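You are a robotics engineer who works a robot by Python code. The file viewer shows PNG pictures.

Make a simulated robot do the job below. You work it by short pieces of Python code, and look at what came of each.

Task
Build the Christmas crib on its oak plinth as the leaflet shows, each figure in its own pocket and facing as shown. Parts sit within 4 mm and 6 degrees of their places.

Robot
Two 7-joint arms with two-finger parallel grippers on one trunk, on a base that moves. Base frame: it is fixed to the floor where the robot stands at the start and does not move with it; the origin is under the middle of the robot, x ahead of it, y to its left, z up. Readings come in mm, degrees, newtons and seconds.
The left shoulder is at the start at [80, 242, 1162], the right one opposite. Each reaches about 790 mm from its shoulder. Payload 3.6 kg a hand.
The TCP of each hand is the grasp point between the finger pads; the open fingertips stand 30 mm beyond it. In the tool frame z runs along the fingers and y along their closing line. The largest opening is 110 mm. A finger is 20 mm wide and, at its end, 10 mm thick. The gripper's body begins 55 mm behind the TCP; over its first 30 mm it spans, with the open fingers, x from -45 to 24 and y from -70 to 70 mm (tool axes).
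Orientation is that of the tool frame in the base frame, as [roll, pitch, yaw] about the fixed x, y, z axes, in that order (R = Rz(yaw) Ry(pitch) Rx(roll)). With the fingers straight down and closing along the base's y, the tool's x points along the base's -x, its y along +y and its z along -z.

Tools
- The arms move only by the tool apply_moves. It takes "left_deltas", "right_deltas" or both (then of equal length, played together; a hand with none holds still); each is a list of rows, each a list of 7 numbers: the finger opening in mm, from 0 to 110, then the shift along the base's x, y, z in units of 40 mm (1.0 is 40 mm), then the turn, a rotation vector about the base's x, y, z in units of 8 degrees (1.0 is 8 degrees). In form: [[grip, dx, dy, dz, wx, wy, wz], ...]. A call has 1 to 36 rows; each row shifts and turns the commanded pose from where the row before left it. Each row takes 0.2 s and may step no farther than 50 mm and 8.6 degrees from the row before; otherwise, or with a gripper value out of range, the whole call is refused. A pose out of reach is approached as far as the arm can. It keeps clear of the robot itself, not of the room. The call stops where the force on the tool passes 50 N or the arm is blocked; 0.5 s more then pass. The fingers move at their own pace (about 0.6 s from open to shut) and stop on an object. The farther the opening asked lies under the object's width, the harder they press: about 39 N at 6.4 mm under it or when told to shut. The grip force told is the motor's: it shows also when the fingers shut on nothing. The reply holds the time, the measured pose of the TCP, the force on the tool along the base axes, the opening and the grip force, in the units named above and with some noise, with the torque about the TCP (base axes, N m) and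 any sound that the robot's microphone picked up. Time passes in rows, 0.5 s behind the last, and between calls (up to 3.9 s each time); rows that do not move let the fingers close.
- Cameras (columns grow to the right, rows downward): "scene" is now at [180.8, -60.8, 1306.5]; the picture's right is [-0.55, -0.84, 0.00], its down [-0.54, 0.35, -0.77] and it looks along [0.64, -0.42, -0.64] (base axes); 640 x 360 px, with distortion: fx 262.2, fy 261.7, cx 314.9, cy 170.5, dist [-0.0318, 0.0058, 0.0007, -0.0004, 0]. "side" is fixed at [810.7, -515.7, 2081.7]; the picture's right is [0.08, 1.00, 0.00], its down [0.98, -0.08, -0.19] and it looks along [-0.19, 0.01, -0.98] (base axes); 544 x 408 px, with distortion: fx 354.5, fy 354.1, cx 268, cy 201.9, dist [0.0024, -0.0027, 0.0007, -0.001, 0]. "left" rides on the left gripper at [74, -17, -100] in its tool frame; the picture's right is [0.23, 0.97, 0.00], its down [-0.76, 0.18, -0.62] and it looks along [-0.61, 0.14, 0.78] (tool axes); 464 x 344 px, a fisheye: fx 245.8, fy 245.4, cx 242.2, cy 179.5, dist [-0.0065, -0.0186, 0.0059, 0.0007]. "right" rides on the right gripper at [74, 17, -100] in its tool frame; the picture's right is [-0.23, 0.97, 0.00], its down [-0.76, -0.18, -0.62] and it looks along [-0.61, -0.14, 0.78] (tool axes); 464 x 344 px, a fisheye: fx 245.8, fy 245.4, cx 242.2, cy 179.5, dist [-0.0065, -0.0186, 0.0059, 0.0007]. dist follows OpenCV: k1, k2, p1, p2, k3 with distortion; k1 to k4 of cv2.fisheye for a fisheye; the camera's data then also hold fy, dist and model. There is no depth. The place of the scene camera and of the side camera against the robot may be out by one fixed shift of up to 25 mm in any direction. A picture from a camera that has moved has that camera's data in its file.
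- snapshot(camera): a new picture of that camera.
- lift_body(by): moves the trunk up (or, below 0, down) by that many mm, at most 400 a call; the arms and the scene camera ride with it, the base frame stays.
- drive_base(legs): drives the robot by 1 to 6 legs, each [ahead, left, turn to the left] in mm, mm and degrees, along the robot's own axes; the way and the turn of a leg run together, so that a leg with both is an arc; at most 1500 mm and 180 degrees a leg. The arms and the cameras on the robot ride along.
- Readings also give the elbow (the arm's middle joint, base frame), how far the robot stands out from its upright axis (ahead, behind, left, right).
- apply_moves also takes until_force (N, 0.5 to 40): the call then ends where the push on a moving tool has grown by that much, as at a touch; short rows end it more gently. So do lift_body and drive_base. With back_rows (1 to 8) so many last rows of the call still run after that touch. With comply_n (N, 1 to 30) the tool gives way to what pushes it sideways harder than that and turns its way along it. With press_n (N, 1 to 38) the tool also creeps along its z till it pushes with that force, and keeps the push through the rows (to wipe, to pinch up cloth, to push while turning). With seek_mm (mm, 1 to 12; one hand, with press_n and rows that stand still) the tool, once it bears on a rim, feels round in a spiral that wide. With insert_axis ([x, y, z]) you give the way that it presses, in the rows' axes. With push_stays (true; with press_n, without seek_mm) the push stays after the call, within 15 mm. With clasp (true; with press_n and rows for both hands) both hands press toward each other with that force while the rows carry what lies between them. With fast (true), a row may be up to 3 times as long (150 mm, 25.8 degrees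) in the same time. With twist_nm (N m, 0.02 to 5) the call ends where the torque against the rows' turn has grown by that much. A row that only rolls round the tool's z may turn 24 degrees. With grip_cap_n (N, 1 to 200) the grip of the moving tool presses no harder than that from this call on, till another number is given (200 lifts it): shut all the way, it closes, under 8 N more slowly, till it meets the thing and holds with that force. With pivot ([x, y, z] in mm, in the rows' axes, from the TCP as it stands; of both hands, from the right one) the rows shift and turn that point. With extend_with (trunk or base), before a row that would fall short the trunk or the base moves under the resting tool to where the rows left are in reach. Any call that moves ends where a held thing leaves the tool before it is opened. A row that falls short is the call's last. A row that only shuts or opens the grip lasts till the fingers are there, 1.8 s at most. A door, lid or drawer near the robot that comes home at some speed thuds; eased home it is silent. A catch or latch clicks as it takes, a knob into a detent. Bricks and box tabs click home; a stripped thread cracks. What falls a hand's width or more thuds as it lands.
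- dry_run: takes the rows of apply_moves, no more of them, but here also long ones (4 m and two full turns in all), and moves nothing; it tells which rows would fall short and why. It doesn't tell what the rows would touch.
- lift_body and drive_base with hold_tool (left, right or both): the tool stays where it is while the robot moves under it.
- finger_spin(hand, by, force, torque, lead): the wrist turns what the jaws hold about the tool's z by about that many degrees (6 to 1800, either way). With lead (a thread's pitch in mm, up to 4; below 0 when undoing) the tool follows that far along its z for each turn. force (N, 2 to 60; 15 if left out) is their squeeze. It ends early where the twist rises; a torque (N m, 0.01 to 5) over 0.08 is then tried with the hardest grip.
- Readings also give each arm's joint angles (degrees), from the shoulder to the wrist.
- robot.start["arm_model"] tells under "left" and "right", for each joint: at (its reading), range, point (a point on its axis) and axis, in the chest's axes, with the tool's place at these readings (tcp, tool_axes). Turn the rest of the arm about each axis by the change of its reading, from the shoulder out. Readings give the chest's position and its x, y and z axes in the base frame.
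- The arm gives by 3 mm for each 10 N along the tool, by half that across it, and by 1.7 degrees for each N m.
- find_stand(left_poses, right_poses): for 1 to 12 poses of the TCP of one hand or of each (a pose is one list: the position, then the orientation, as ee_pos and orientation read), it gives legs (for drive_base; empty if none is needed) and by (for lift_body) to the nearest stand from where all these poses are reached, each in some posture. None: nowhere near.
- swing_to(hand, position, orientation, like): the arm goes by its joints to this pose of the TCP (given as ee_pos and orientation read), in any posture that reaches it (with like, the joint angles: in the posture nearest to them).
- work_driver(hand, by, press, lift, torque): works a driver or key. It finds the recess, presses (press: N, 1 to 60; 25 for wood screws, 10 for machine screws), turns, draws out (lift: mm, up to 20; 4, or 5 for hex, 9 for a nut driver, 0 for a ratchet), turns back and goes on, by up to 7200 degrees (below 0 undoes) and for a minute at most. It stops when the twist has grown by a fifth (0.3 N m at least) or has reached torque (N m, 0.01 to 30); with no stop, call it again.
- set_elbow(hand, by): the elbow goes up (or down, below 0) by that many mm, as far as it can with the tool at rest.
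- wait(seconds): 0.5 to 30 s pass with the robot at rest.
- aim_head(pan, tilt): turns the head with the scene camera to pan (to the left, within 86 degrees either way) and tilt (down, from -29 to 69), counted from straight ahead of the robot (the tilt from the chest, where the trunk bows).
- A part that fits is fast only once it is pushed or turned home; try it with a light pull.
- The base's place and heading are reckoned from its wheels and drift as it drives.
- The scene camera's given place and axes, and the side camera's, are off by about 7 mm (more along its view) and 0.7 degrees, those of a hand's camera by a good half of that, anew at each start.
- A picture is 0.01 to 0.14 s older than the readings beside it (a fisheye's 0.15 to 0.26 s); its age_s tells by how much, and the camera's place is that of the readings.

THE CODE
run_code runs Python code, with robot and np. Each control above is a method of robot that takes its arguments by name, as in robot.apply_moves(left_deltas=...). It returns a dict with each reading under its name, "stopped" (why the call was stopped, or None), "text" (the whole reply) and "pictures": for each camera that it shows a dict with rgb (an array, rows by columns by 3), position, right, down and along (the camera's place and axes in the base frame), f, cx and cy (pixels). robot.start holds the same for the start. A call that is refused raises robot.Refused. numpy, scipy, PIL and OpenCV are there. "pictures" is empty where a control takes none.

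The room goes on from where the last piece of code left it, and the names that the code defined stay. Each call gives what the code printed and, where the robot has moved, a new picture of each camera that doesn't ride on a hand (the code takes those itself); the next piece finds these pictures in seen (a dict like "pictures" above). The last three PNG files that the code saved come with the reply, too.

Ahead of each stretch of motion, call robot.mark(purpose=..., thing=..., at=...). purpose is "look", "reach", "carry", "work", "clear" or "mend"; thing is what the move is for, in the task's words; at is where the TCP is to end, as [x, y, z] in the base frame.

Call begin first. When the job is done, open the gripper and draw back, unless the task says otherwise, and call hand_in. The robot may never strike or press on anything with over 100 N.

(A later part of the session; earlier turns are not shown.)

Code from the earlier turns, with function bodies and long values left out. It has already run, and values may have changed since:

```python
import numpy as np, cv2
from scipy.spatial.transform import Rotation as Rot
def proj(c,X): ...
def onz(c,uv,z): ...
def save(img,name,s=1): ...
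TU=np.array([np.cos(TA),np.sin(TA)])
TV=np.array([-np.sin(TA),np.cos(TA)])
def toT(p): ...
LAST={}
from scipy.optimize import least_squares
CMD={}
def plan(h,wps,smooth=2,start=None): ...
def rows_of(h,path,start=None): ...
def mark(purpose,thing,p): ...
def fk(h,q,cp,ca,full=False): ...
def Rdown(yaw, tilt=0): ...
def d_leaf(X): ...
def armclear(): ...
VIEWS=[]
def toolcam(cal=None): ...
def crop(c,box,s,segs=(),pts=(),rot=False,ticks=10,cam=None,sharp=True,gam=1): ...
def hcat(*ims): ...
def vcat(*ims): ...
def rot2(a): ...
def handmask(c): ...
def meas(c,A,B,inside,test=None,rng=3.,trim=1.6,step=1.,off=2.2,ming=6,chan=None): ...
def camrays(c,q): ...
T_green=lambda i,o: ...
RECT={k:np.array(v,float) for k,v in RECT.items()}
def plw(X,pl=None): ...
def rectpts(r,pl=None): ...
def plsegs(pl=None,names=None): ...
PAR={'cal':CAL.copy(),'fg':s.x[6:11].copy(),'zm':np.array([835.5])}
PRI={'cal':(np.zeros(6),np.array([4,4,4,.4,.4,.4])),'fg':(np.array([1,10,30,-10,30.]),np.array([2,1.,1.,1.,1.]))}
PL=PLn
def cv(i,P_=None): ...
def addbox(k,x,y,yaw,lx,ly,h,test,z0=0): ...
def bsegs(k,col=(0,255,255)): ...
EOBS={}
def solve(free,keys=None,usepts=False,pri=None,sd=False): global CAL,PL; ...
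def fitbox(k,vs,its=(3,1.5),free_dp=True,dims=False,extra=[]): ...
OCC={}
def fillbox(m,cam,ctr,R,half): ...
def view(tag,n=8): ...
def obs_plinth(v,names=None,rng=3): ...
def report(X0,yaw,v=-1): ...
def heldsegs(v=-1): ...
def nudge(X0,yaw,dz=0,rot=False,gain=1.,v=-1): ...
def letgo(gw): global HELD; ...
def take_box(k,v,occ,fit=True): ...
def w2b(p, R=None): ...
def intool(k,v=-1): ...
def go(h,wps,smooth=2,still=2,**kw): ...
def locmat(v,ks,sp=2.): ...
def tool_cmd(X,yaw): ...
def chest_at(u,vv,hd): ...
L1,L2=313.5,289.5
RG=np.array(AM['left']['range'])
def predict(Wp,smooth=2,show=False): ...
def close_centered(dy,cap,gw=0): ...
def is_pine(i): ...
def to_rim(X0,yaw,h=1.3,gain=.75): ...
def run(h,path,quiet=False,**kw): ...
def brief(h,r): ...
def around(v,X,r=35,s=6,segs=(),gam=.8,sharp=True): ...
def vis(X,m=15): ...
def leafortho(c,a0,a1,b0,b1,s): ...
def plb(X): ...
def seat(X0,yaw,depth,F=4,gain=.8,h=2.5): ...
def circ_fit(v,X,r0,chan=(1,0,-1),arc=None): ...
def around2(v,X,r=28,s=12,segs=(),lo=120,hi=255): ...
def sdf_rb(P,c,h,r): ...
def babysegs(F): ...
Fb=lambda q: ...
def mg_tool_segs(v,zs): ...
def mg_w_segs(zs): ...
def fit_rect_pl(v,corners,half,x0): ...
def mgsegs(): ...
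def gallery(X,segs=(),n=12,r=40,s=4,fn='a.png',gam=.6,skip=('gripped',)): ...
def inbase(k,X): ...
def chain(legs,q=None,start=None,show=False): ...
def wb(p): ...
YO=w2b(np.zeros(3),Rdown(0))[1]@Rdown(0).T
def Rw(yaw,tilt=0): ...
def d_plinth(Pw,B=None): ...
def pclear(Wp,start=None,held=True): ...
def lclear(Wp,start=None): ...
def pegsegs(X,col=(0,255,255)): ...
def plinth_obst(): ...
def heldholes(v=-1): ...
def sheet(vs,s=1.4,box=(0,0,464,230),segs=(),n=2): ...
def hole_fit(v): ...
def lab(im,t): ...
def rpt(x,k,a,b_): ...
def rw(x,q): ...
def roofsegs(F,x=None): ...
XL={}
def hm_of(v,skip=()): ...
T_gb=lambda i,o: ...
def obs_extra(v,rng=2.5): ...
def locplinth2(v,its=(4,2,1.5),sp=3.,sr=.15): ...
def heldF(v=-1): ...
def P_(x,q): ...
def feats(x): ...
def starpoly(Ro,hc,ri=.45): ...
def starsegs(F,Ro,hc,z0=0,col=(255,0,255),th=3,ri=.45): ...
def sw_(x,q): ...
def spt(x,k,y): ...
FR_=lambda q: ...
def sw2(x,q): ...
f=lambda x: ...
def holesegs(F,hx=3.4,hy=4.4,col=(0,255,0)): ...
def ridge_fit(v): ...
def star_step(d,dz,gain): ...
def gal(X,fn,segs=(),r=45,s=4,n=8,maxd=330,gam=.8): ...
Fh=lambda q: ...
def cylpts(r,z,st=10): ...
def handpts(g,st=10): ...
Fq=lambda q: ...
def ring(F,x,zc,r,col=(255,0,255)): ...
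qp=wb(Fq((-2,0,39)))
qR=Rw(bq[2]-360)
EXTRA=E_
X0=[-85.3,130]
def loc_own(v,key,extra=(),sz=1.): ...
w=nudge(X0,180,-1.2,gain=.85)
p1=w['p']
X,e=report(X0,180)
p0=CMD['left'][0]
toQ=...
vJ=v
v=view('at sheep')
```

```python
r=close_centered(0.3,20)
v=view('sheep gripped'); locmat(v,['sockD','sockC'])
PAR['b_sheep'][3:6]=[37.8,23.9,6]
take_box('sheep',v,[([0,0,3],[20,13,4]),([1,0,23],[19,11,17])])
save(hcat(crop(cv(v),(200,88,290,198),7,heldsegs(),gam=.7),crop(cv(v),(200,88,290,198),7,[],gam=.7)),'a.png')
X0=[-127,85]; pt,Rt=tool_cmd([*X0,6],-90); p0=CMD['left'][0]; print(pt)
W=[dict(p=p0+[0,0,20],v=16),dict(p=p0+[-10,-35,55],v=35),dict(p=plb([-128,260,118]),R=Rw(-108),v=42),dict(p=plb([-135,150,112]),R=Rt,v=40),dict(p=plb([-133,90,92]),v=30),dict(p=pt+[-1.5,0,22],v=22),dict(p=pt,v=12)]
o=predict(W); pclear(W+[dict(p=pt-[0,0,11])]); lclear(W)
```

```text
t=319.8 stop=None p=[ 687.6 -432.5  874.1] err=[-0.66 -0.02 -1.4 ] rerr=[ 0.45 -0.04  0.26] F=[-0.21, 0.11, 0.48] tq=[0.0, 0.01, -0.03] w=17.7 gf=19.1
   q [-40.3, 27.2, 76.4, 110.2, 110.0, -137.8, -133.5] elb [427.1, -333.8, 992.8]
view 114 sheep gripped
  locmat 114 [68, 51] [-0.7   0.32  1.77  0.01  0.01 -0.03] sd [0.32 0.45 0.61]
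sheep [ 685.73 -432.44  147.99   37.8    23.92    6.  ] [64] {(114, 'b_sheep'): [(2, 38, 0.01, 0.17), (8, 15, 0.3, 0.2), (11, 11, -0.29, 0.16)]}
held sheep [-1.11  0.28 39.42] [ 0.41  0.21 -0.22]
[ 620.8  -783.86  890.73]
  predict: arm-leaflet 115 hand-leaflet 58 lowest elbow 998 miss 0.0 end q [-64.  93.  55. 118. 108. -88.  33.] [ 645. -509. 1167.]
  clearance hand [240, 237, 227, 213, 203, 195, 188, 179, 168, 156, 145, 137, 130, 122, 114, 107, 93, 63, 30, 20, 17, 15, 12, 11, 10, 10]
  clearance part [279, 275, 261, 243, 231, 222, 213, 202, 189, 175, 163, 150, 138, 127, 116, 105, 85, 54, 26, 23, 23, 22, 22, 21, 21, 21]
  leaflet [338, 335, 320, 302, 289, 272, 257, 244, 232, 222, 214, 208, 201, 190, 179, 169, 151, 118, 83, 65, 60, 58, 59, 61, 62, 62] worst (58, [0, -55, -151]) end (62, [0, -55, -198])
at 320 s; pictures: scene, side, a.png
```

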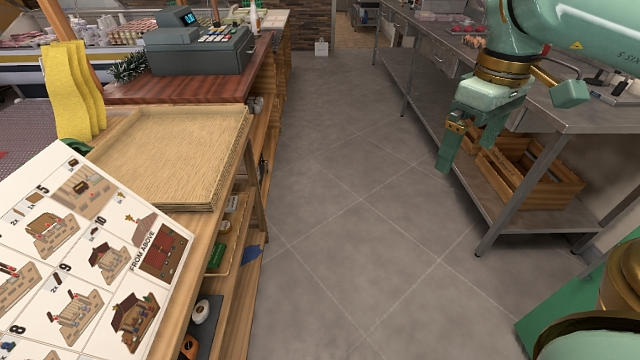

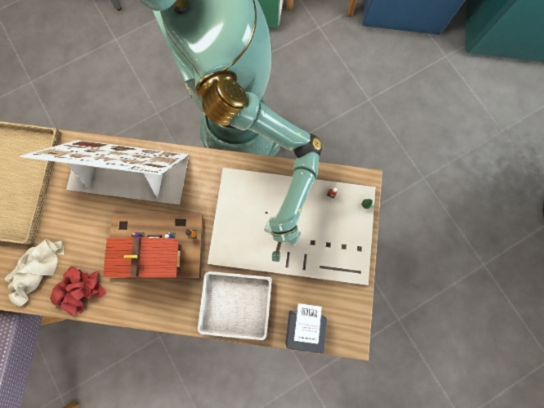

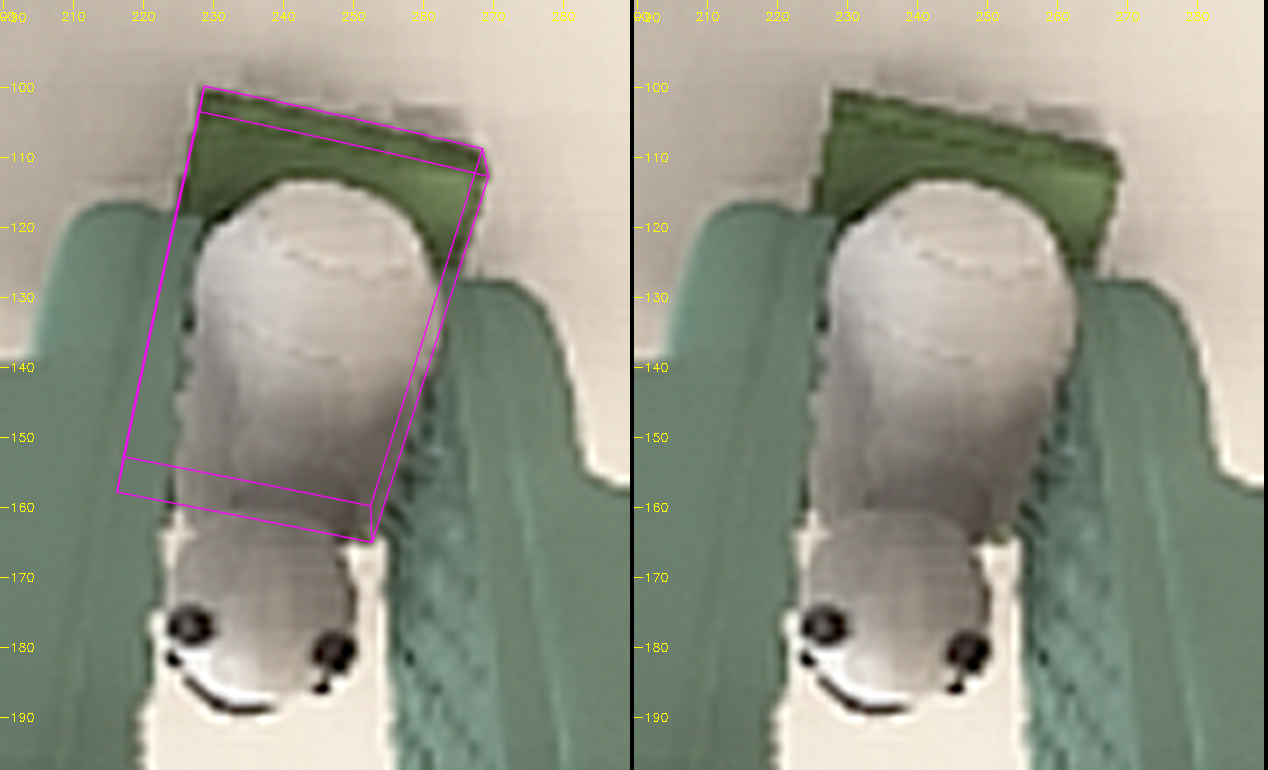

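```python
mark('carry','sheep',pt-[0,0,11])
W=[dict(p=p0+[0,0,20],v=16),dict(p=p0+[-10,-35,55],v=35),dict(p=plb([-128,260,116]),R=Rw(-108),v=42),dict(p=plb([-137,150,108]),R=Rt,v=40),dict(p=plb([-136,90,88]),v=30),dict(p=pt+[-6,0,20],v=18)]
r=go('left',W,still=0)
if not r['stopped']:
    r=run('left',plan('left',[dict(p=pt+[-1,0,6],v=5),dict(p=pt,v=4)],0)+[(pt,Rt,0.)]*2,until_force=3)
v=view('sheep over pocket'); loc_own(v,'sheep'); X,e=report(X0,-90); print(armclear())
save(hcat(crop(cv(v),(60,0,440,230),3,plsegs()+heldsegs(),gam=.7,ticks=20),crop(cv(v),(212,82,282,152),9,plsegs()+heldsegs(),gam=.7)),'a.png')
```

```text
t=325.1 stop=None p=[ 615.3 -782.   911. ] err=[0.5  1.86 0.27] rerr=[ 0.04  0.39 -0.09] F=[-0.5, 0.4, -0.6] tq=[0.0, 0.02, -0.01] w=17.7 gf=18.3
   q [-45.4, 91.8, 40.7, 119.8, 112.1, -92.1, 34.2] elb [641.1, -503.1, 1169.3]
t=326.6 stop=None p=[ 621.  -781.1  892.3] err=[0.2  2.76 1.57] rerr=[ 0.04  0.39 -0.09] F=[-0.07, -0.59, -0.13] tq=[-0.01, -0.03, 0.0] w=17.7 gf=18.9
   q [-47.4, 92.9, 38.6, 118.0, 108.8, -86.7, 31.4] elb [642.7, -508.0, 1167.4]
view 115 sheep over pocket
  own [(2, 40), (3, 13)] dp-prior [-0.3  -1.77 -2.28  0.    0.02 -0.21] sd [0.13 0.16 0.32]
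  part off by [-0.75  0.21  4.58] rot [ 0.01  0.48 -0.29]
(np.float64(248.7874273300911), np.float64(118.10141351898751))
at 327 s; pictures: scene, side, a.png
```

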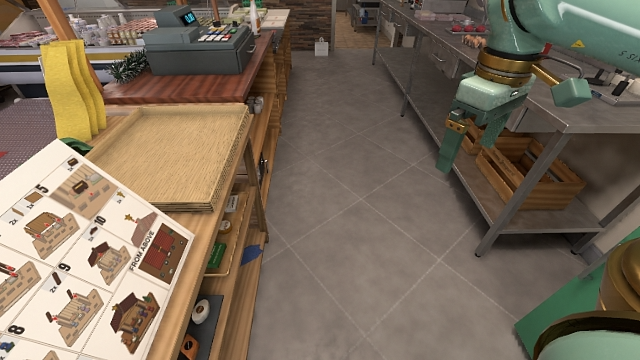

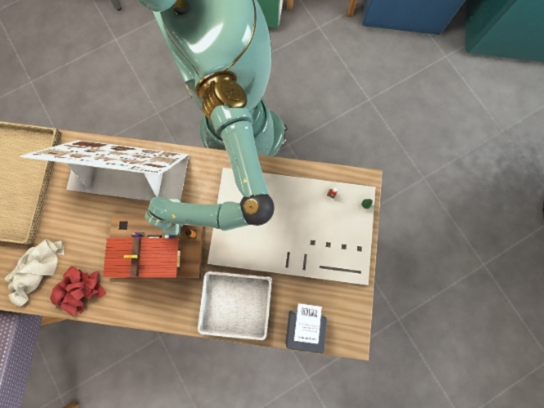

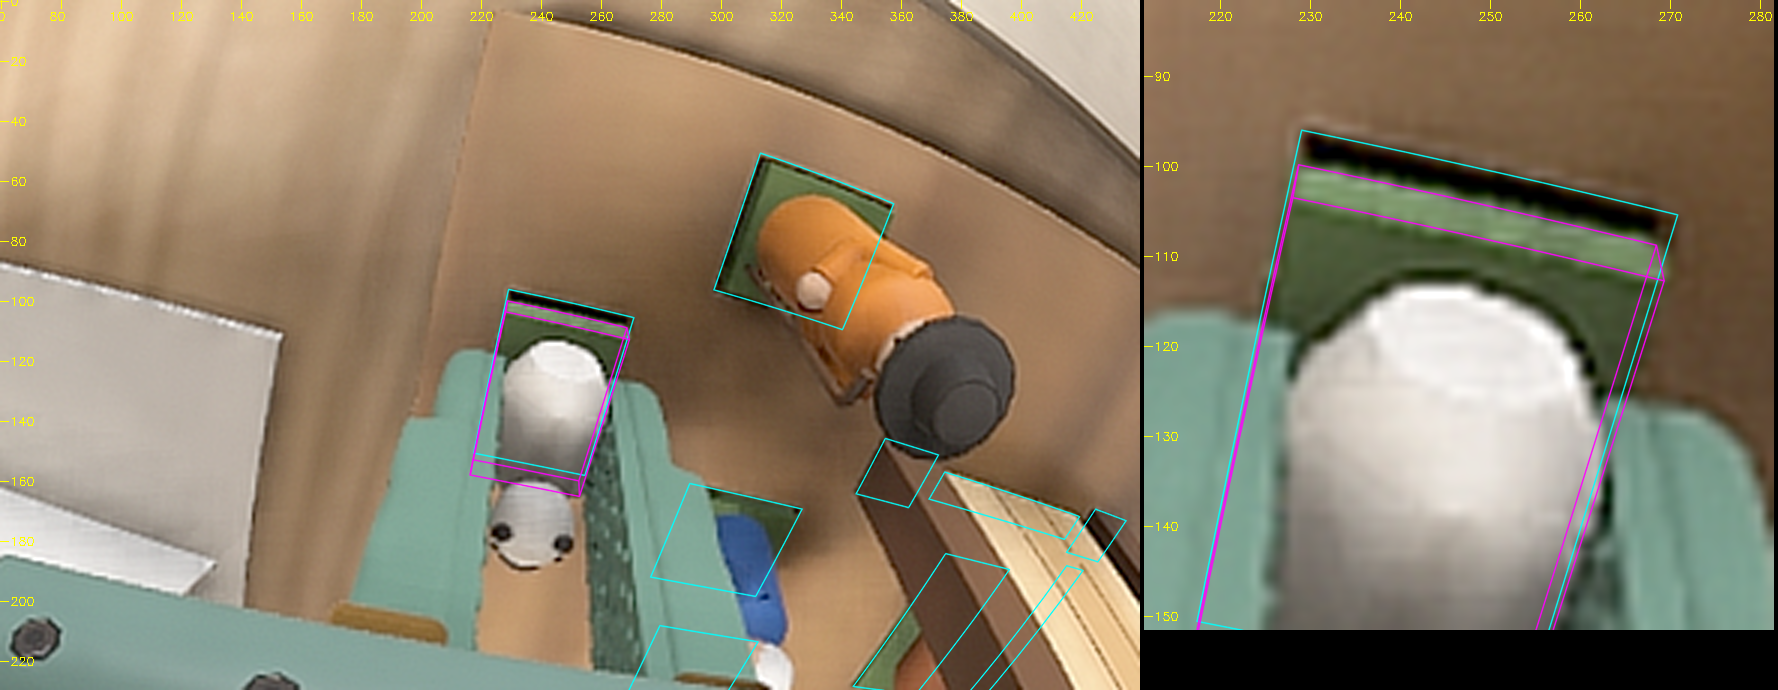

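```python
w=nudge(X0,-90,-2,gain=.55); p1=w['p']+[0,.2,0]
r=go('left',[dict(p=p1,v=2),dict(p=p1+[0,0,-6],v=2),dict(p=p1+[0,0,-13],v=2.5)],smooth=0,until_force=3)
v=view('sheep down'); loc_own(v,'sheep'); X,e=report(X0,-90)
save(hcat(crop(cv(v),(212,82,282,152),9,plsegs()+heldsegs(),gam=.7),crop(cv(v),(212,82,282,152),9,[],gam=.7)),'a.png')
```

```text
t=328.7 stop=stopped in row 7 (left hand): the force on the tool changed by as much as was asked; the commanded pose now lies on the row's line, as far along as th p=[ 620.9 -782.3  879.5] err=[-0.3   1.51  3.77] rerr=[ 0.04  0.39 -0.09] F=[0.1, 0.8, 1.5] tq=[-0.01, -0.02, 0.0] w=17.7 gf=18.5
   q [-48.8, 94.2, 37.2, 117.0, 106.9, -83.0, 30.3] elb [646.6, -512.2, 1171.1]
view 116 sheep down
  own [(1, 8), (3, 14)] dp-prior [-0.13 -3.01 -2.73 -0.02 -0.01  0.23] sd [0.11 0.56 0.4 ]
  part off by [-0.29 -1.54 -8.03] rot [0.   0.43 0.15]
at 329 s; pictures: scene, side, a.png
```

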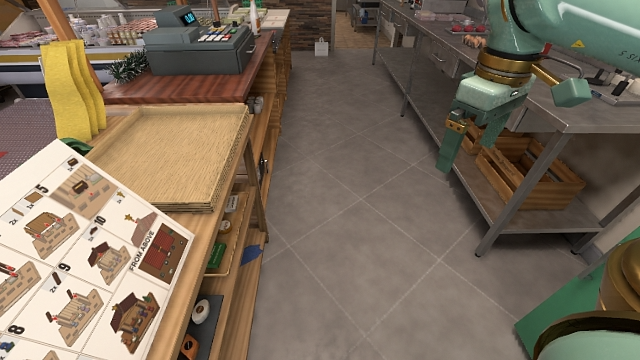

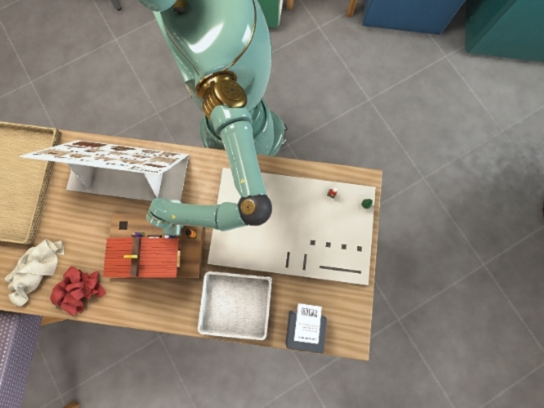

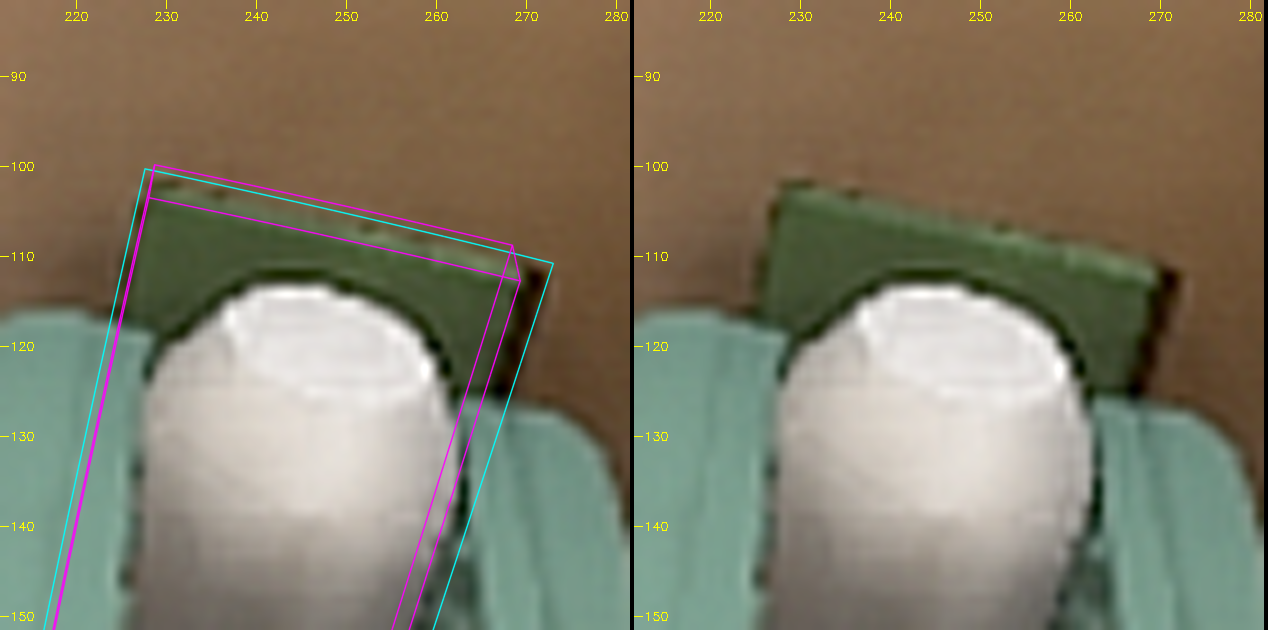

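```python
gal(np.array([550.9,-242.5,875]),'a.png',bsegs('king'),r=48,s=3.9,maxd=400)
gal(np.array([595,-120,870.]),'b.png',r=52,s=3.6,maxd=420)
```

```text
[(141, 4), (192, 3), (239, 72), (308, 2)]
[(156, 72), (218, 10), (236, 3), (320, 16)]
at 329 s; pictures: a.png, b.png
```

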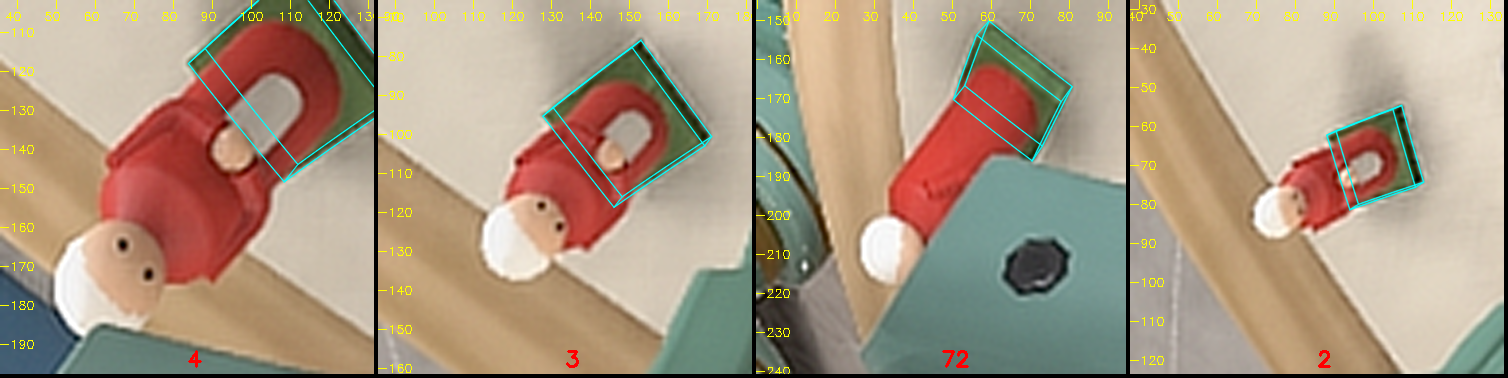

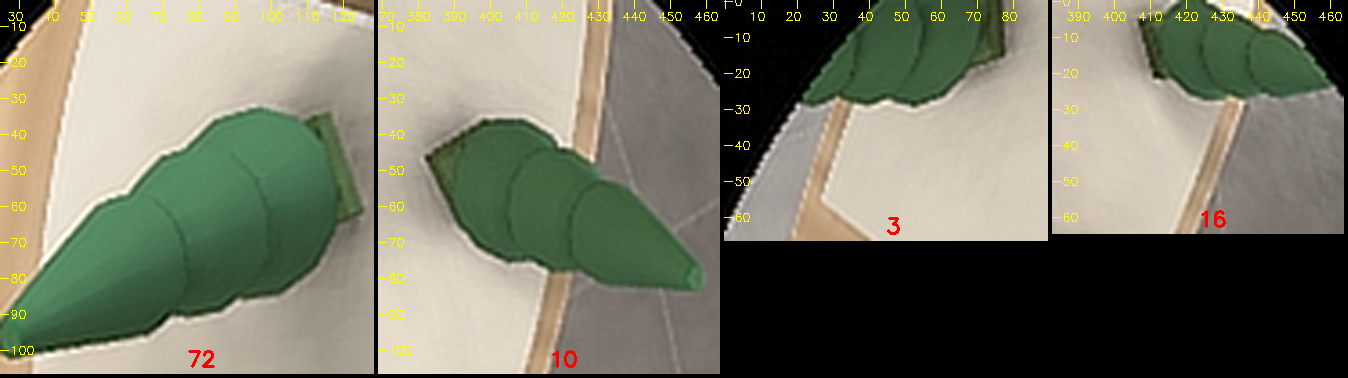

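```python
TO={0:{72:[(97,33),(110,38),(117,50),(118,62),(112,77),(100,85)],10:[(405,36),(395,41),(390,52),(391,63),(398,72),(406,75.5)],3:[(52,29),(62,26),(69,18)],16:[(412,10),(416,21),(425,27)]},
1:{72:[(80,42),(90,47),(97,57),(99,68),(95,80),(88,88)],10:[(417,44),(409,48),(405.5,56),(406,66),(411,74),(419,78)],3:[(54,5),(52,18),(46,26)],16:[(425,10),(428,20),(436,27)]},
2:{72:[(60,57),(68,62),(75,72),(77,81),(73,90),(66,95.5)],10:[(432,52.5),(425,56),(422,63),(423,72),(428,79)],3:[(36,12),(35,20),(29,27)],16:[(438,12),(440,21),(445,26)]}}
def f(x):
    r=[]
    for i,o in TO.items():
        for v_,pts in o.items():
            Pw=onz(cv(v_),np.array(pts,float),836.5+x[2+2*i]); r.append(np.linalg.norm(Pw[:,:2]-x[:2],axis=1)-x[3+2*i])
    r+=[(proj(cv(72),[x[0],x[1],836.5+x[8]])[0]-(28,97.5))*.5,(proj(cv(10),[x[0],x[1],836.5+x[8]])[0]-(457,79.5))*.5]
    return np.concatenate(r)
s=least_squares(f,[595,-120,14,17,30,14,45,11,75],loss='soft_l1'); TF=s.x; print(np.round(TF,1),s.fun.std())
b0=onz(cv(72),np.array([[116,34],[125.5,62]]),836.5); print(b0, np.linalg.norm(b0[1]-b0[0]),np.degrees(np.arctan2(*(b0[1]-b0[0])[1::-1])))
yaw=np.degrees(np.arctan2(*(b0[1]-b0[0])[1::-1]))
addbox('tree',TF[0],TF[1],yaw,21.8,21.8,6,T_green)
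def treesegs(F,col=(255,0,255)):
    S=[]
    for i in range(3):
        Q=[F((TF[3+2*i]*np.cos(a),TF[3+2*i]*np.sin(a),TF[2+2*i])) for a in np.linspace(0,2*np.pi,25)]; S+=[(Q[j],Q[j+1],col) for j in range(24)]
    return S+[(F((0,0,0)),F((0,0,TF[8])),col)]
fitbox('tree',[72,73,10,3,16],its=(4,2,1.5),free_dp=False)
S=treesegs(lambda q:np.array([TF[0],TF[1],836.5])+q)+bsegs('tree')
save(vcat(hcat(crop(cv(72),(20,20,135,110),6,S,gam=.7),crop(cv(10),(372,20,464,110),6,S,gam=.7)),hcat(crop(cv(3),(10,0,90,45),8,S,gam=.7),crop(cv(16),(395,0,464,45),8,S,gam=.7))),'a.png')
```

```text
[ 599.3 -126.    19.5   17.9   37.8   14.5   54.8   10.6   81.8] 1.0415037569418377
[[ 603.7  -112.28  836.5 ]
 [ 614.09 -131.48  836.5 ]] 21.833189196880358 -61.58275041427906
tree [ 599.32 -126.26  -61.52   21.79   21.78    6.  ] [30, 31, 37, 19, 18] {(72, 'b_tree'): [(3, 3, 0.34, 0.09), (10, 27, -0.05, 0.1)], (73, 'b_tree'): [(3, 4, 0.12, 0.74), (10, 27, 0.27, 0.15)], (10, 'b_tree'): [(6, 20, -0.52, 0.06), (8, 17, -0.44, 0.07)], (3, 'b_tree'): [(6, 10, 1.25, 0.04), (8, 9, 0.42, 0.36)], (16, 'b_tree'): [(6, 13, -0.39, 0.07), (8, 5, -0.54, 0.11)]}
at 329 s; pictures: a.png
```

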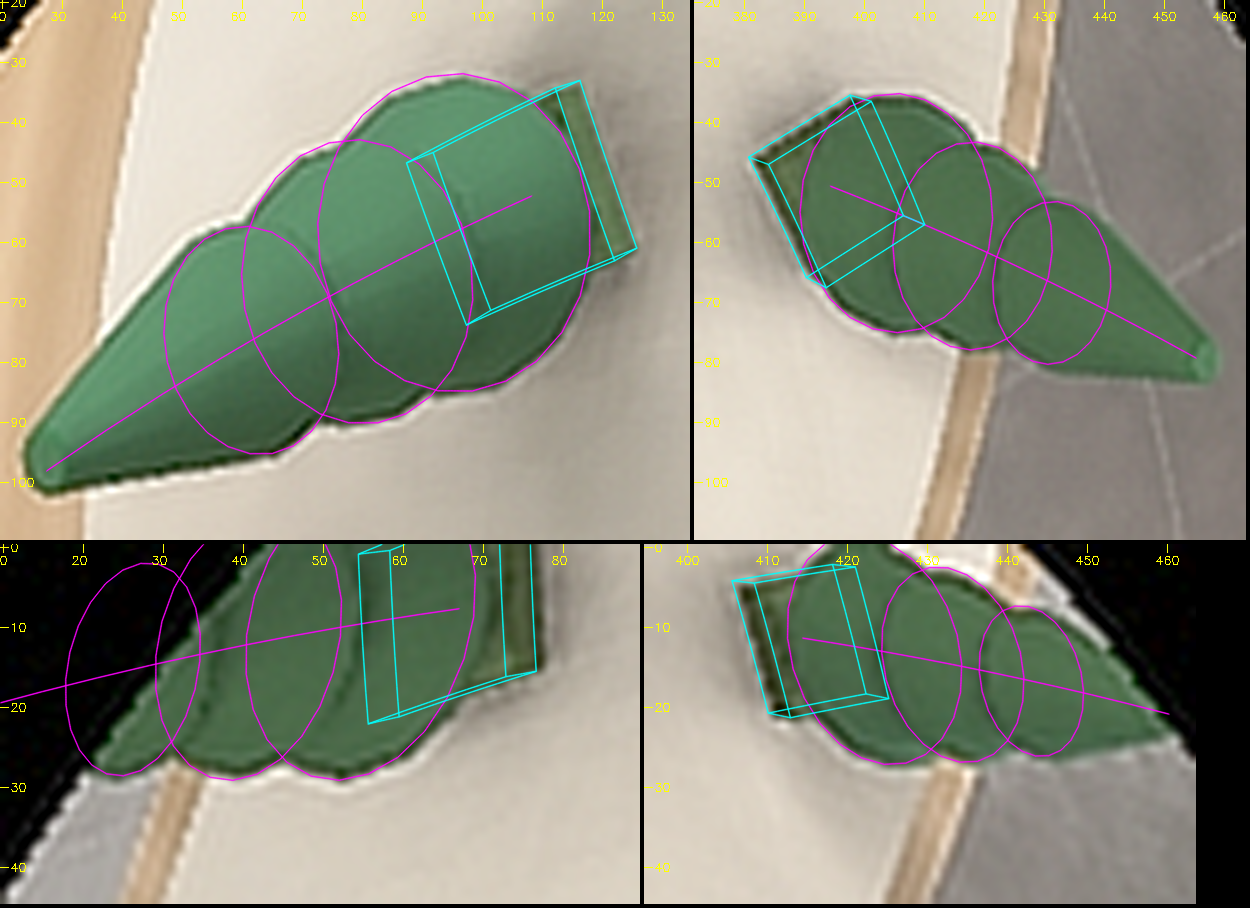

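```python
print(L1,L2,LAST['chest position'],LAST['robot x, y, heading'],{k:LAST[k] for k in LAST if 'stand' in k or 'out' in k})
def roof_d(X):
    # distance to the roof (plinth frame), as a tent shape
    top=158.5-(np.abs(X[:,1])-9)*(158.5-122.5)/106; dz=(X[:,2]-top)*.95
    q=np.c_[np.abs(X[:,0])-60,np.abs(X[:,1])-115.5,np.maximum(dz,110-X[:,2])]
    return np.linalg.norm(np.maximum(q,0),axis=1)+np.minimum(q.max(1),0)
def tree_tool(yaw,tilt,hc,dz=-5):
    R=Rdown(yaw,tilt); return np.array([-15,-135,hc+dz])-22*R[:,2],R
for hc in(39,56):
  for yaw in (90,75,60,45,105):
    out=[]
    for tilt in (10,15,20,25,30,35,40):
        p,R=tree_tool(yaw,tilt,hc); H=p+handpts(44,5)@R.T; out.append(int(round(roof_d(H).min())))
    print(hc,yaw,out)
```

```text
313.5 289.5 [106.1, -646.0, 1171.1] [85.5, -593.0, -69.3] {'stands out': [429.0, 324.0, 617.0, 621.0], "right joints allow a turn about the tool's z of": [150.0, -260.0], "left joints allow a turn about the tool's z of": [200.0, -140.0]}
39 90 [-8, -3, 4, 12, 20, 28, 36]
39 75 [-8, -7, -3, 0, 8, 15, 23]
39 60 [-11, -10, -7, -4, -1, 3, 10]
39 45 [-13, -10, -11, -8, -6, -4, -1]
39 105 [-8, -8, -4, -1, 5, 13, 20]
56 90 [8, 13, 17, 23, 30, 37, 41]
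56 75 [4, 9, 13, 16, 20, 26, 32]
56 60 [0, 3, 8, 10, 13, 16, 20]
56 45 [-6, -4, 0, 3, 7, 9, 12]
56 105 [4, 8, 12, 15, 19, 24, 29]
at 329 s; pictures: none, as the robot has not moved
```

```python
def ikfam(p,R,cp,C,seed):
    out=[]; S=cp+C@np.array([19.4,242,0]); Wr=p-R[:,2]*190; d=Wr-S; D=np.linalg.norm(d)
    if D>L1+L2-4: return D,out
    n=d/D; a=(D*D+L1*L1-L2*L2)/(2*D); rr=np.sqrt(L1*L1-a*a); e1=np.cross([0,0,1.],n); e1/=np.linalg.norm(e1); e2=np.cross(n,e1); t=np.linspace(0,1,15)[:,None]
    q=np.array(seed,float)
    for sw in (0,20,40,60):
        Eg=S+n*a+rr*(np.cos(np.radians(sw))*e1+np.sin(np.radians(sw))*e2)
        def f(q):
            tt,Rt,pts,_=fk('left',q,cp,C.T,True); return np.r_[tt-p,Rot.from_matrix(Rt@R.T).as_rotvec()*200,(pts[3]-Eg)*.05]
        s=least_squares(f,q,max_nfev=40); q=s.x; _,_,pts,_=fk('left',q,cp,C.T,True)
        cl=d_leaf(np.vstack([pts[1]+(pts[3]-pts[1])*t,pts[3]+(pts[5]-pts[3])*t])).min()
        qq=q.copy(); qq[6]=(qq[6]+180)%360-180
        out.append((sw,np.round(qq).astype(int).tolist(),int(cl),int(np.min(np.r_[qq-RG[:,0],RG[:,1]-qq]))))
    return D,out
def tree_world(yaw,tilt,hc=58,dz=0):
    p,R=tree_tool(yaw,tilt,hc,dz); return plw(p),rot2(PL[3])@R
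for (u,vv,hd) in ((-277,-680,-69),(-277,-740,-69),(-277,-800,-60),(-277,-760,-55),(-277,-700,-80)):
    cp,C=chest_at(u,vv,hd); S=cp+C@np.array([19.4,242,0]); print('stand',u,vv,hd,'shoulder',np.round(S),'leaf',int(d_leaf(S)[0]))
    for yaw,tilt in((90,15),(75,20)):
        D,o=ikfam(*tree_world(yaw,tilt),cp,C,[-55,125,50,50,130,-90,150]); print('  ',yaw,tilt,int(D)); 
        for x_ in o: print('      ',x_)
```

```text
Traceback (most recent call last):
  File "code183", line 18, in <module>
    cp,C=chest_at(u,vv,hd); S=cp+C@np.array([19.4,242,0]); print('stand',u,vv,hd,'shoulder',np.round(S),'leaf',int(d_leaf(S)[0]))
         ~~~~~~~~^^^^^^^^^
  File "code56", line 4, in chest_at
    xy=frT([u,vv]); Rz=rot2(hd); tilt=np.radians(9.9)
  File "code6", line 5, in frT
    def frT(q): q=np.array(q,float); return np.r_[TO+q[0]*TU+q[1]*TV,q[2:]]
                                                  ~~^~~~~~~~
TypeError: unsupported operand type(s) for +: 'dict' and 'float'
at 329 s; pictures: none, as the robot has not moved
```

```python
import linecache,re
TREEOBS=TO
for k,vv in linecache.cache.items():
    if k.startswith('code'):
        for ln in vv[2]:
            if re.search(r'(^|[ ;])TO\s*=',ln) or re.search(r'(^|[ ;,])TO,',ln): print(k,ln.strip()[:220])
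print(TU,TV)
# names that my recent code may have reused
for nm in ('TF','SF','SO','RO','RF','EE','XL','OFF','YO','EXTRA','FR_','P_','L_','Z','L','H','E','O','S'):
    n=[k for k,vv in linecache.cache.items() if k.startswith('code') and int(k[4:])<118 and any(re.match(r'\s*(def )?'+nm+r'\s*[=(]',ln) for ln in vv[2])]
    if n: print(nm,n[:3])
```

```text
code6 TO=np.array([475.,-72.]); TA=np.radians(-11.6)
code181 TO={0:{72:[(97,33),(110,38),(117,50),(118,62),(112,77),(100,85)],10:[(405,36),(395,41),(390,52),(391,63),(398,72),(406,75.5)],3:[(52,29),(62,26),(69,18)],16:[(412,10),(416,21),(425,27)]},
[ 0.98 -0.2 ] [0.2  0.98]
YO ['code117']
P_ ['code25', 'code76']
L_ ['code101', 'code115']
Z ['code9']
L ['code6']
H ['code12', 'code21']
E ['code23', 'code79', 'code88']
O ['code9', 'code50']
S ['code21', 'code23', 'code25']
at 329 s; pictures: none, as the robot has not moved
```

```python
TO=np.array([475.,-72.]); print(toT(LAST['robot x, y, heading'][:2]))
for (u,vv,hd) in ((-277,-680,-69),(-277,-740,-69),(-277,-800,-60),(-277,-760,-55),(-277,-700,-80)):
    cp,C=chest_at(u,vv,hd); S=cp+C@np.array([19.4,242,0]); print('stand',u,vv,hd,'shoulder',np.round(S),'leaf',int(d_leaf(S)[0]))
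    for yaw,tilt in((90,15),(75,20)):
        D,o=ikfam(*tree_world(yaw,tilt),cp,C,[-55,125,50,50,130,-90,150]); print('  ',yaw,tilt,int(D)); 
        for x_ in o: print('      ',x_)
```

```text
[-276.78 -588.68]
stand -277 -680 -69 shoulder [ 319. -673. 1159.] leaf 221
   90 15 558
       (0, [-87, 130, 93, 55, 125, -124, -157], 56, -21)
       (20, [-74, 132, 65, 55, 135, -109, -165], 80, -8)
       (40, [-64, 137, 40, 55, 147, -97, -174], 100, -2)
       (60, [-58, 145, 19, 55, 162, -87, 176], 117, -3)
   75 20 555
       (0, [-88, 132, 93, 57, 122, -128, -167], 51, -21)
       (20, [-75, 133, 66, 57, 131, -113, -175], 78, -8)
       (40, [-65, 139, 41, 57, 142, -99, 177], 100, -4)
       (60, [-59, 147, 19, 57, 156, -88, 167], 118, 0)
stand -277 -740 -69 shoulder [ 307. -732. 1159.] leaf 211
   90 15 528
       (0, [-90, 118, 96, 69, 125, -124, -155], 53, -24)
       (20, [-68, 120, 60, 69, 132, -107, -165], 84, -2)
       (40, [-54, 128, 32, 69, 142, -92, -175], 111, -2)
       (60, [-49, 138, 11, 69, 156, -79, 174], 131, -1)
   75 20 522
       (0, [-91, 120, 96, 71, 122, -128, -164], 50, -24)
       (20, [-69, 122, 61, 71, 128, -110, -174], 83, -3)
       (40, [-55, 130, 33, 71, 137, -94, 177], 111, -4)
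       (60, [-49, 140, 12, 71, 149, -80, 166], 133, 6)
stand -277 -800 -60 shoulder [ 291. -752. 1159.] leaf 221
   90 15 529
       (0, [-88, 124, 94, 68, 124, -124, -159], 51, -22)
       (20, [-70, 127, 62, 68, 131, -107, -168], 85, -4)
       (40, [-58, 134, 36, 68, 141, -92, -178], 113, -5)
       (60, [-51, 144, 15, 68, 155, -79, 171], 135, 1)
   75 20 522
       (0, [-89, 126, 94, 71, 121, -128, -168], 49, -22)
       (20, [-71, 128, 63, 71, 127, -109, -177], 84, -4)
       (40, [-58, 135, 36, 71, 136, -93, 174], 114, -2)
       (60, [-52, 145, 16, 71, 148, -80, 163], 136, 1)
stand -277 -760 -55 shoulder [ 294. -691. 1159.] leaf 234
   90 15 565
       (0, [-86, 142, 91, 52, 124, -123, -163], 51, -20)
       (20, [-76, 144, 67, 52, 134, -109, -170], 76, -9)
       (40, [-67, 149, 44, 52, 147, -98, -178], 99, -6)
       (60, [-62, 156, 24, 52, 162, -88, 172], 117, -8)
   75 20 560
       (0, [-87, 144, 91, 54, 120, -126, -172], 48, -20)
       (20, [-76, 145, 67, 54, 130, -112, -180], 75, -10)
       (40, [-68, 150, 45, 54, 141, -99, 172], 100, -3)
       (60, [-62, 157, 24, 54, 155, -88, 163], 119, -10)
stand -277 -700 -80 shoulder [ 313. -741. 1159.] leaf 205
   90 15 518
       (0, [-98, 105, 104, 73, 126, -124, -154], 52, -31)
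       (20, [-59, 108, 50, 73, 132, -106, -163], 86, 7)
       (40, [-42, 118, 18, 73, 141, -91, -174], 113, -1)
       (60, [-39, 129, -1, 73, 154, -78, 174], 133, -2)
   75 20 512
       (0, [-98, 107, 103, 75, 123, -129, -163], 50, -31)
       (20, [-61, 110, 52, 75, 128, -110, -172], 85, 0)
       (40, [-44, 119, 20, 75, 136, -93, 178], 113, -6)
       (60, [-41, 130, 1, 75, 148, -79, 167], 134, 5)
at 329 s; pictures: none, as the robot has not moved
```

```python
EXTRA.append(((-127,85,17),(11,19,18)))
p0=CMD['left'][0]; bk=PAR['b_king']; print(bk)
Rg=Rdown(bk[2],-9); kp,kR=w2b(np.array([bk[0],bk[1],836.5+42])-22*Rg[:,2],Rg)
toK=[dict(p=p0+[-2,0,25],v=16,g=30),dict(p=p0+[-7,2,55],v=25),dict(p=plb([-136,150,112]),v=38),dict(p=[600,-520,975],R=Rw(-60,-4),g=38,v=48),dict(p=kp+[0,-45,75],R=kR,g=42,v=45),dict(p=kp+[0,0,52],v=28),dict(p=kp,v=17)]
Rp=Rdown(-184.3,-9); kq=wb(plw(np.array([-115,-115,42+6.]))-22*Rp[:,2]); Rp=YO@Rp
Kpl=[dict(p=kp+[0,0,20],v=16),dict(p=kp+[15,-50,70],v=38),dict(p=[640,-600,995],R=Rw(-150,-2),v=48),dict(p=plb([-125,130,160]),R=Rw(-184.3,-2),v=42),dict(p=plb([-125,-60,160]),R=Rw(-184.3,-4),v=42),dict(p=kq+[-2,0,55],R=Rp,v=30),dict(p=kq+[0,0,25],v=22),dict(p=kq,v=12)]
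q_,st_=chain([('toK',toK),('Kpl',Kpl)],show=True)
pclear(toK,start=(p0,CMD['left'][1],30),held=False); lclear(toK)
pclear(Kpl+[dict(p=kq-[0,0,11])],start=(kp,kR,20),held=False); lclear(Kpl,start=(kp,kR,20))
print(robot.dry_run(left_deltas=rows_of('left',plan('left',toK)))['text'])
```

```text
[ 550.86 -242.46  -29.64   28.     27.82    5.92]
     [-48.  94.  38. 117. 108. -84.  31.] [ 645. -509. 1169.] 0.0
     [-47.  93.  39. 118. 110. -88.  32.] [ 644. -504. 1168.] 0.0
     [-44.  91.  40. 120. 113. -94.  34.] [ 642. -497. 1165.] 0.0
     [ -41.   86.   44.  123.  117. -102.   37.] [ 636. -478. 1152.] 0.0
     [ -41.   78.   49.  127.  122. -114.   41.] [ 621. -447. 1125.] 0.0
     [ -44.   69.   58.  131.  127. -125.   46.] [ 596. -412. 1102.] 0.0
     [ -50.   60.   67.  135.  132. -132.   52.] [ 566. -375. 1091.] 0.0
     [ -56.   52.   75.  137.  135. -136.   56.] [ 529. -342. 1089.] 0.0
     [ -60.   43.   81.  138.  138. -138.   57.] [ 488. -313. 1091.] 0.0
     [ -63.   35.   86.  137.  139. -140.   56.] [ 446. -293. 1094.] 0.0
     [ -64.   27.   89.  136.  141. -143.   55.] [ 405. -281. 1091.] 0.0
     [ -64.   20.   92.  133.  143. -147.   53.] [ 368. -276. 1087.] 0.0
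     [ -64.   15.   94.  129.  144. -151.   52.] [ 339. -276. 1085.] 0.0
     [ -64.   11.   96.  124.  144. -153.   49.] [ 317. -276. 1085.] 0.0
     [ -63.    9.   98.  118.  143. -156.   47.] [ 305. -279. 1081.] 0.0
     [ -61.    8.   99.  112.  141. -159.   43.] [ 303. -283. 1069.] 0.0
     [ -57.    8.  100.  108.  138. -162.   41.] [ 305. -289. 1051.] 0.0
     [ -54.    8.  100.  107.  134. -162.   38.] [ 307. -295. 1036.] 0.0
     [ -51.    7.  100.  106.  130. -162.   36.] [ 308. -304. 1019.] 0.0
     [ -48.    7.   99.  106.  127. -162.   34.] [ 309. -310. 1007.] 0.0
     [ -47.    7.   99.  105.  126. -162.   34.] [ 309. -313. 1003.] 0.0
toK: rows 21 arm-leaf 116 hand-leaf 58 low elbow [ 309. -313. 1003.] miss 0.0 J7 31..57 end [ -47.    7.   99.  105.  126. -162.   34.] [ 309. -313. 1003.]
     [ -48.    7.   99.  106.  127. -162.   34.] [ 309. -310. 1007.] 0.0
     [ -51.    7.   99.  107.  130. -160.   36.] [ 307. -302. 1022.] 0.0
     [ -57.    8.   98.  110.  134. -157.   39.] [ 308. -289. 1049.] 0.0
     [ -62.   10.   97.  114.  138. -153.   43.] [ 314. -280. 1075.] 0.0
     [ -64.   12.   97.  117.  142. -154.   44.] [ 322. -277. 1083.] 0.0
     [ -63.   13.   96.  120.  143. -155.   41.] [ 330. -277. 1082.] 0.0
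     [ -63.   15.   95.  123.  144. -156.   39.] [ 339. -277. 1080.] 0.0
     [ -62.   17.   95.  126.  146. -157.   36.] [ 350. -278. 1078.] 0.0
     [ -61.   19.   94.  128.  147. -157.   33.] [ 363. -279. 1076.] 0.0
     [ -61.   21.   93.  130.  149. -158.   31.] [ 377. -281. 1074.] 0.0
     [ -60.   24.   92.  131.  150. -159.   28.] [ 392. -284. 1072.] 0.0
     [ -59.   27.   91.  133.  151. -160.   26.] [ 409. -288. 1070.] 0.0
     [ -57.   30.   90.  134.  153. -161.   23.] [ 426. -294. 1067.] 0.0
     [ -56.   34.   89.  134.  154. -162.   20.] [ 444. -301. 1065.] 0.0
     [ -54.   37.   87.  135.  154. -162.   16.] [ 462. -309. 1064.] 0.0
     [ -53.   40.   85.  134.  154. -162.   12.] [ 480. -318. 1062.] 0.0
     [ -50.   44.   83.  134.  154. -162.    8.] [ 497. -329. 1061.] 0.0
     [ -48.   47.   80.  133.  154. -162.    3.] [ 514. -342. 1059.] 0.0
     [ -44.   50.   77.  133.  154. -162.   -2.] [ 531. -356. 1058.] 0.0
     [ -40.   55.   72.  132.  154. -162.   -5.] [ 551. -375. 1058.] 0.0
     [ -34.   59.   65.  131.  154. -161.   -8.] [ 573. -399. 1061.] 0.0
     [ -26.   64.   55.  130.  153. -160.  -12.] [ 593. -425. 1065.] 0.0
     [ -14.   68.   43.  128.  150. -157.  -18.] [ 610. -454. 1070.] 0.0
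     [   2.   72.   25.  125.  145. -151.  -23.] [ 625. -484. 1081.] 0.0
     [  26.   74.   -1.  120.  140. -146.  -26.] [ 638. -521. 1092.] 0.0
     [  46.   68.  -20.  115.  141. -151.  -20.] [ 641. -566. 1084.] 0.0
     [  57.   61.  -30.  108.  141. -156.  -16.] [ 637. -610. 1078.] 0.0
     [  63.   55.  -35.  101.  139. -159.  -14.] [ 629. -650. 1073.] 0.0
     [  65.   48.  -36.   95.  134. -161.  -15.] [ 615. -681. 1062.] 0.0
     [  63.   42.  -34.   91.  126. -162.  -18.] [ 599. -704. 1046.] 0.0
     [  61.   37.  -30.   88.  117. -162.  -22.] [ 582. -716. 1027.] 0.0
     [  57.   34.  -25.   87.  111. -162.  -25.] [ 569. -718. 1009.] 0.0
     [  54.   32.  -22.   87.  106. -162.  -28.] [ 558. -719.  995.] 0.0
     [  52.   30.  -20.   86.  103. -161.  -31.] [ 551. -720.  986.] 0.0
     [  52.   29.  -19.   86.  101. -161.  -32.] [ 548. -720.  983.] 0.0
Kpl: rows 35 arm-leaf 83 hand-leaf 65 low elbow [ 548. -720.  983.] miss 0.0 J7 -32..44 end [  52.   29.  -19.   86.  101. -161.  -32.] [ 548. -720.  983.]
  clearance hand [4, 2, 5, 13, 14, 30, 76, 126, 169, 200, 232, 268, 305, 345, 382, 409, 423, 426, 423, 422, 422]
  leaflet [62, 61, 58, 58, 64, 71, 97, 130, 168, 207, 246, 287, 328, 371, 411, 442, 459, 465, 465, 465, 465] worst (58, [-17, -52, -151]) end (465, [-45, -56, -102])
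  clearance hand [422, 419, 406, 386, 367, 350, 334, 321, 309, 296, 277, 255, 232, 211, 193, 176, 160, 144, 123, 100, 78, 62, 54, 54, 53, 34, 35, 34, 38, 42, 35, 32, 22, 11, 6]
  leaflet [465, 461, 447, 423, 400, 378, 358, 340, 323, 307, 293, 280, 264, 247, 231, 216, 201, 185, 167, 144, 117, 94, 77, 70, 69, 68, 71, 75, 77, 73, 71, 69, 67, 66, 65] worst (65, [-55, 0, -198]) end (65, [-55, 0, -198])
every row is in reach
at 329 s; pictures: scene, side
```

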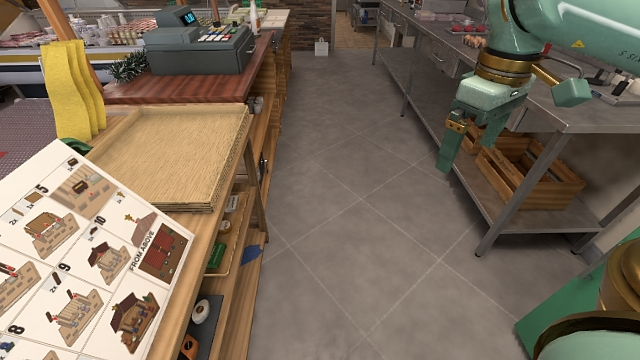

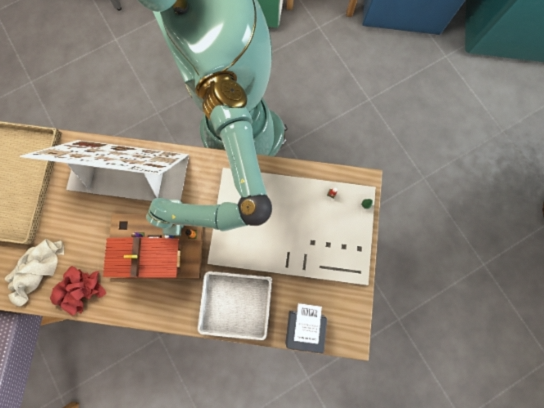

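```python
ROOFB=[b_ for b_ in EXTRA if b_[0][:2]==(0,0) and 110<b_[0][2]<160]; EXTRA=[b_ for b_ in EXTRA if b_ not in ROOFB]
def d_plinth(Pw,B=None):
    X=(Pw-PL[:3])@rot2(PL[3]); d=roof_d(X)
    for c_,h_ in (B or plinth_obst()):
        q=np.abs(X-c_)-h_; d=np.minimum(d,np.linalg.norm(np.maximum(q,0),axis=1)+np.minimum(q.max(1),0))
    return d
cp=np.array(LAST['chest position']); C=np.array(LAST['chest axes']).T
D,o=ikfam(kq-[0,0,11],Rp,cp,C,[-55,130,40,80,130,-70,-80]); print(D,*o,sep='\n')
Kpl=[dict(p=kp+[0,0,20],v=16),dict(p=kp+[45,-30,70],R=Rw(-45,-8),v=38),dict(p=[705,-430,1000],R=Rw(-110,-2),v=45),dict(p=[700,-620,1020],R=Rw(-165,0),v=45),dict(p=plb([-122,120,175]),R=Rw(-184.3,-2),v=42),dict(p=plb([-125,-60,170]),R=Rw(-184.3,-4),v=42),dict(p=kq+[-2,0,55],R=Rp,v=30),dict(p=kq+[0,0,25],v=22),dict(p=kq,v=12)]
q_,st_=chain([('toK',toK)]); q2_,st2_=chain([('Kpl',Kpl)],q_,st_,show=True)
pclear(Kpl+[dict(p=kq-[0,0,11])],start=(kp,kR,20),held=False); lclear(Kpl,start=(kp,kR,20))
```

```text
480.4323467559591
(0, [-92, 129, 93, 85, 107, -103, -47], 110, -25)
(20, [-72, 132, 62, 85, 113, -85, -53], 117, -6)
(40, [-58, 140, 38, 85, 122, -67, -61], 116, 6)
(60, [-51, 152, 18, 85, 136, -52, -72], 113, -4)
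toK: rows 21 arm-leaf 116 hand-leaf 58 low elbow [ 309. -313. 1003.] miss 0.0 J7 31..57 end [ -47.    7.   99.  105.  126. -162.   34.] [ 309. -313. 1003.]
     [ -48.    7.   99.  106.  127. -162.   34.] [ 309. -310. 1008.] 0.0
     [ -51.    8.   99.  106.  129. -161.   34.] [ 310. -303. 1021.] 0.0
     [ -55.   10.   99.  107.  134. -160.   34.] [ 320. -292. 1041.] 0.0
     [ -58.   14.   99.  108.  138. -160.   31.] [ 338. -284. 1058.] 0.0
     [ -59.   17.   99.  109.  140. -160.   28.] [ 354. -282. 1065.] 0.0
     [ -59.   20.   99.  110.  142. -161.   25.] [ 368. -283. 1065.] 0.0
     [ -58.   22.   98.  111.  143. -162.   21.] [ 382. -285. 1065.] 0.0
     [ -58.   25.   97.  112.  144. -162.   17.] [ 398. -287. 1065.] 0.0
     [ -57.   28.   97.  112.  145. -162.   13.] [ 414. -291. 1066.] 0.0
     [ -56.   31.   96.  112.  145. -162.    8.] [ 431. -296. 1066.] 0.0
     [ -55.   34.   95.  111.  146. -162.    3.] [ 448. -302. 1066.] 0.0
     [ -54.   38.   94.  111.  146. -162.   -2.] [ 465. -309. 1067.] 0.0
     [ -53.   40.   93.  112.  147. -162.   -6.] [ 479. -316. 1068.] 0.0
     [ -52.   43.   91.  113.  149. -162.   -8.] [ 492. -323. 1070.] 0.0
     [ -51.   46.   89.  115.  151. -162.  -11.] [ 507. -331. 1072.] 0.0
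     [ -50.   49.   87.  116.  152. -162.  -14.] [ 522. -342. 1074.] 0.0
     [ -48.   53.   84.  117.  153. -162.  -17.] [ 539. -354. 1076.] 0.0
     [ -45.   57.   81.  117.  154. -162.  -20.] [ 555. -369. 1078.] 0.0
     [ -41.   60.   76.  117.  155. -162.  -23.] [ 571. -386. 1080.] 0.0
     [ -36.   64.   70.  119.  154. -160.  -25.] [ 586. -404. 1083.] 0.0
     [ -30.   68.   62.  122.  151. -155.  -26.] [ 601. -426. 1088.] 0.0
     [ -22.   73.   50.  123.  146. -148.  -29.] [ 618. -451. 1100.] 0.0
     [ -13.   82.   36.  123.  138. -134.  -36.] [ 634. -477. 1133.] 0.0
     [ -14.   97.   27.  119.  131. -110.  -48.] [ 643. -508. 1203.] 0.0
     [-24. 109.  30. 113. 130. -96. -53.] [ 640. -553. 1252.] 0.0
     [-32. 118.  34. 107. 131. -89. -56.] [ 633. -599. 1274.] 0.0
     [-38. 126.  38. 100. 132. -85. -58.] [ 624. -640. 1283.] 0.0
     [-44. 131.  39.  95. 131. -82. -59.] [ 615. -673. 1282.] 0.0
     [-48. 135.  40.  91. 129. -79. -59.] [ 608. -699. 1275.] 0.0
     [-52. 137.  41.  88. 126. -76. -59.] [ 604. -715. 1265.] 0.0
     [-55. 138.  41.  87. 124. -74. -59.] [ 604. -721. 1256.] 0.0
     [-56. 138.  40.  87. 123. -72. -59.] [ 604. -725. 1248.] 0.0
     [-58. 138.  40.  86. 122. -71. -59.] [ 604. -727. 1244.] 0.0
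     [-58. 138.  40.  86. 122. -71. -60.] [ 604. -728. 1242.] 0.0
Kpl: rows 34 arm-leaf 120 hand-leaf 65 low elbow [ 309. -310. 1008.] miss 0.0 J7 -60..34 end [-58. 138.  40.  86. 122. -71. -60.] [ 604. -728. 1242.]
  clearance hand [422, 421, 413, 401, 387, 373, 360, 349, 338, 327, 312, 294, 272, 248, 226, 204, 178, 155, 132, 109, 86, 55, 48, 51, 49, 43, 43, 39, 43, 42, 35, 32, 29, 20, 14]
  leaflet [465, 463, 453, 439, 424, 408, 395, 383, 372, 364, 357, 349, 332, 310, 289, 267, 242, 218, 194, 162, 125, 94, 76, 71, 70, 73, 76, 77, 74, 71, 69, 67, 66, 65] worst (65, [-55, 0, -198]) end (65, [-55, 0, -198])
at 329 s; pictures: none, as the robot has not moved
```

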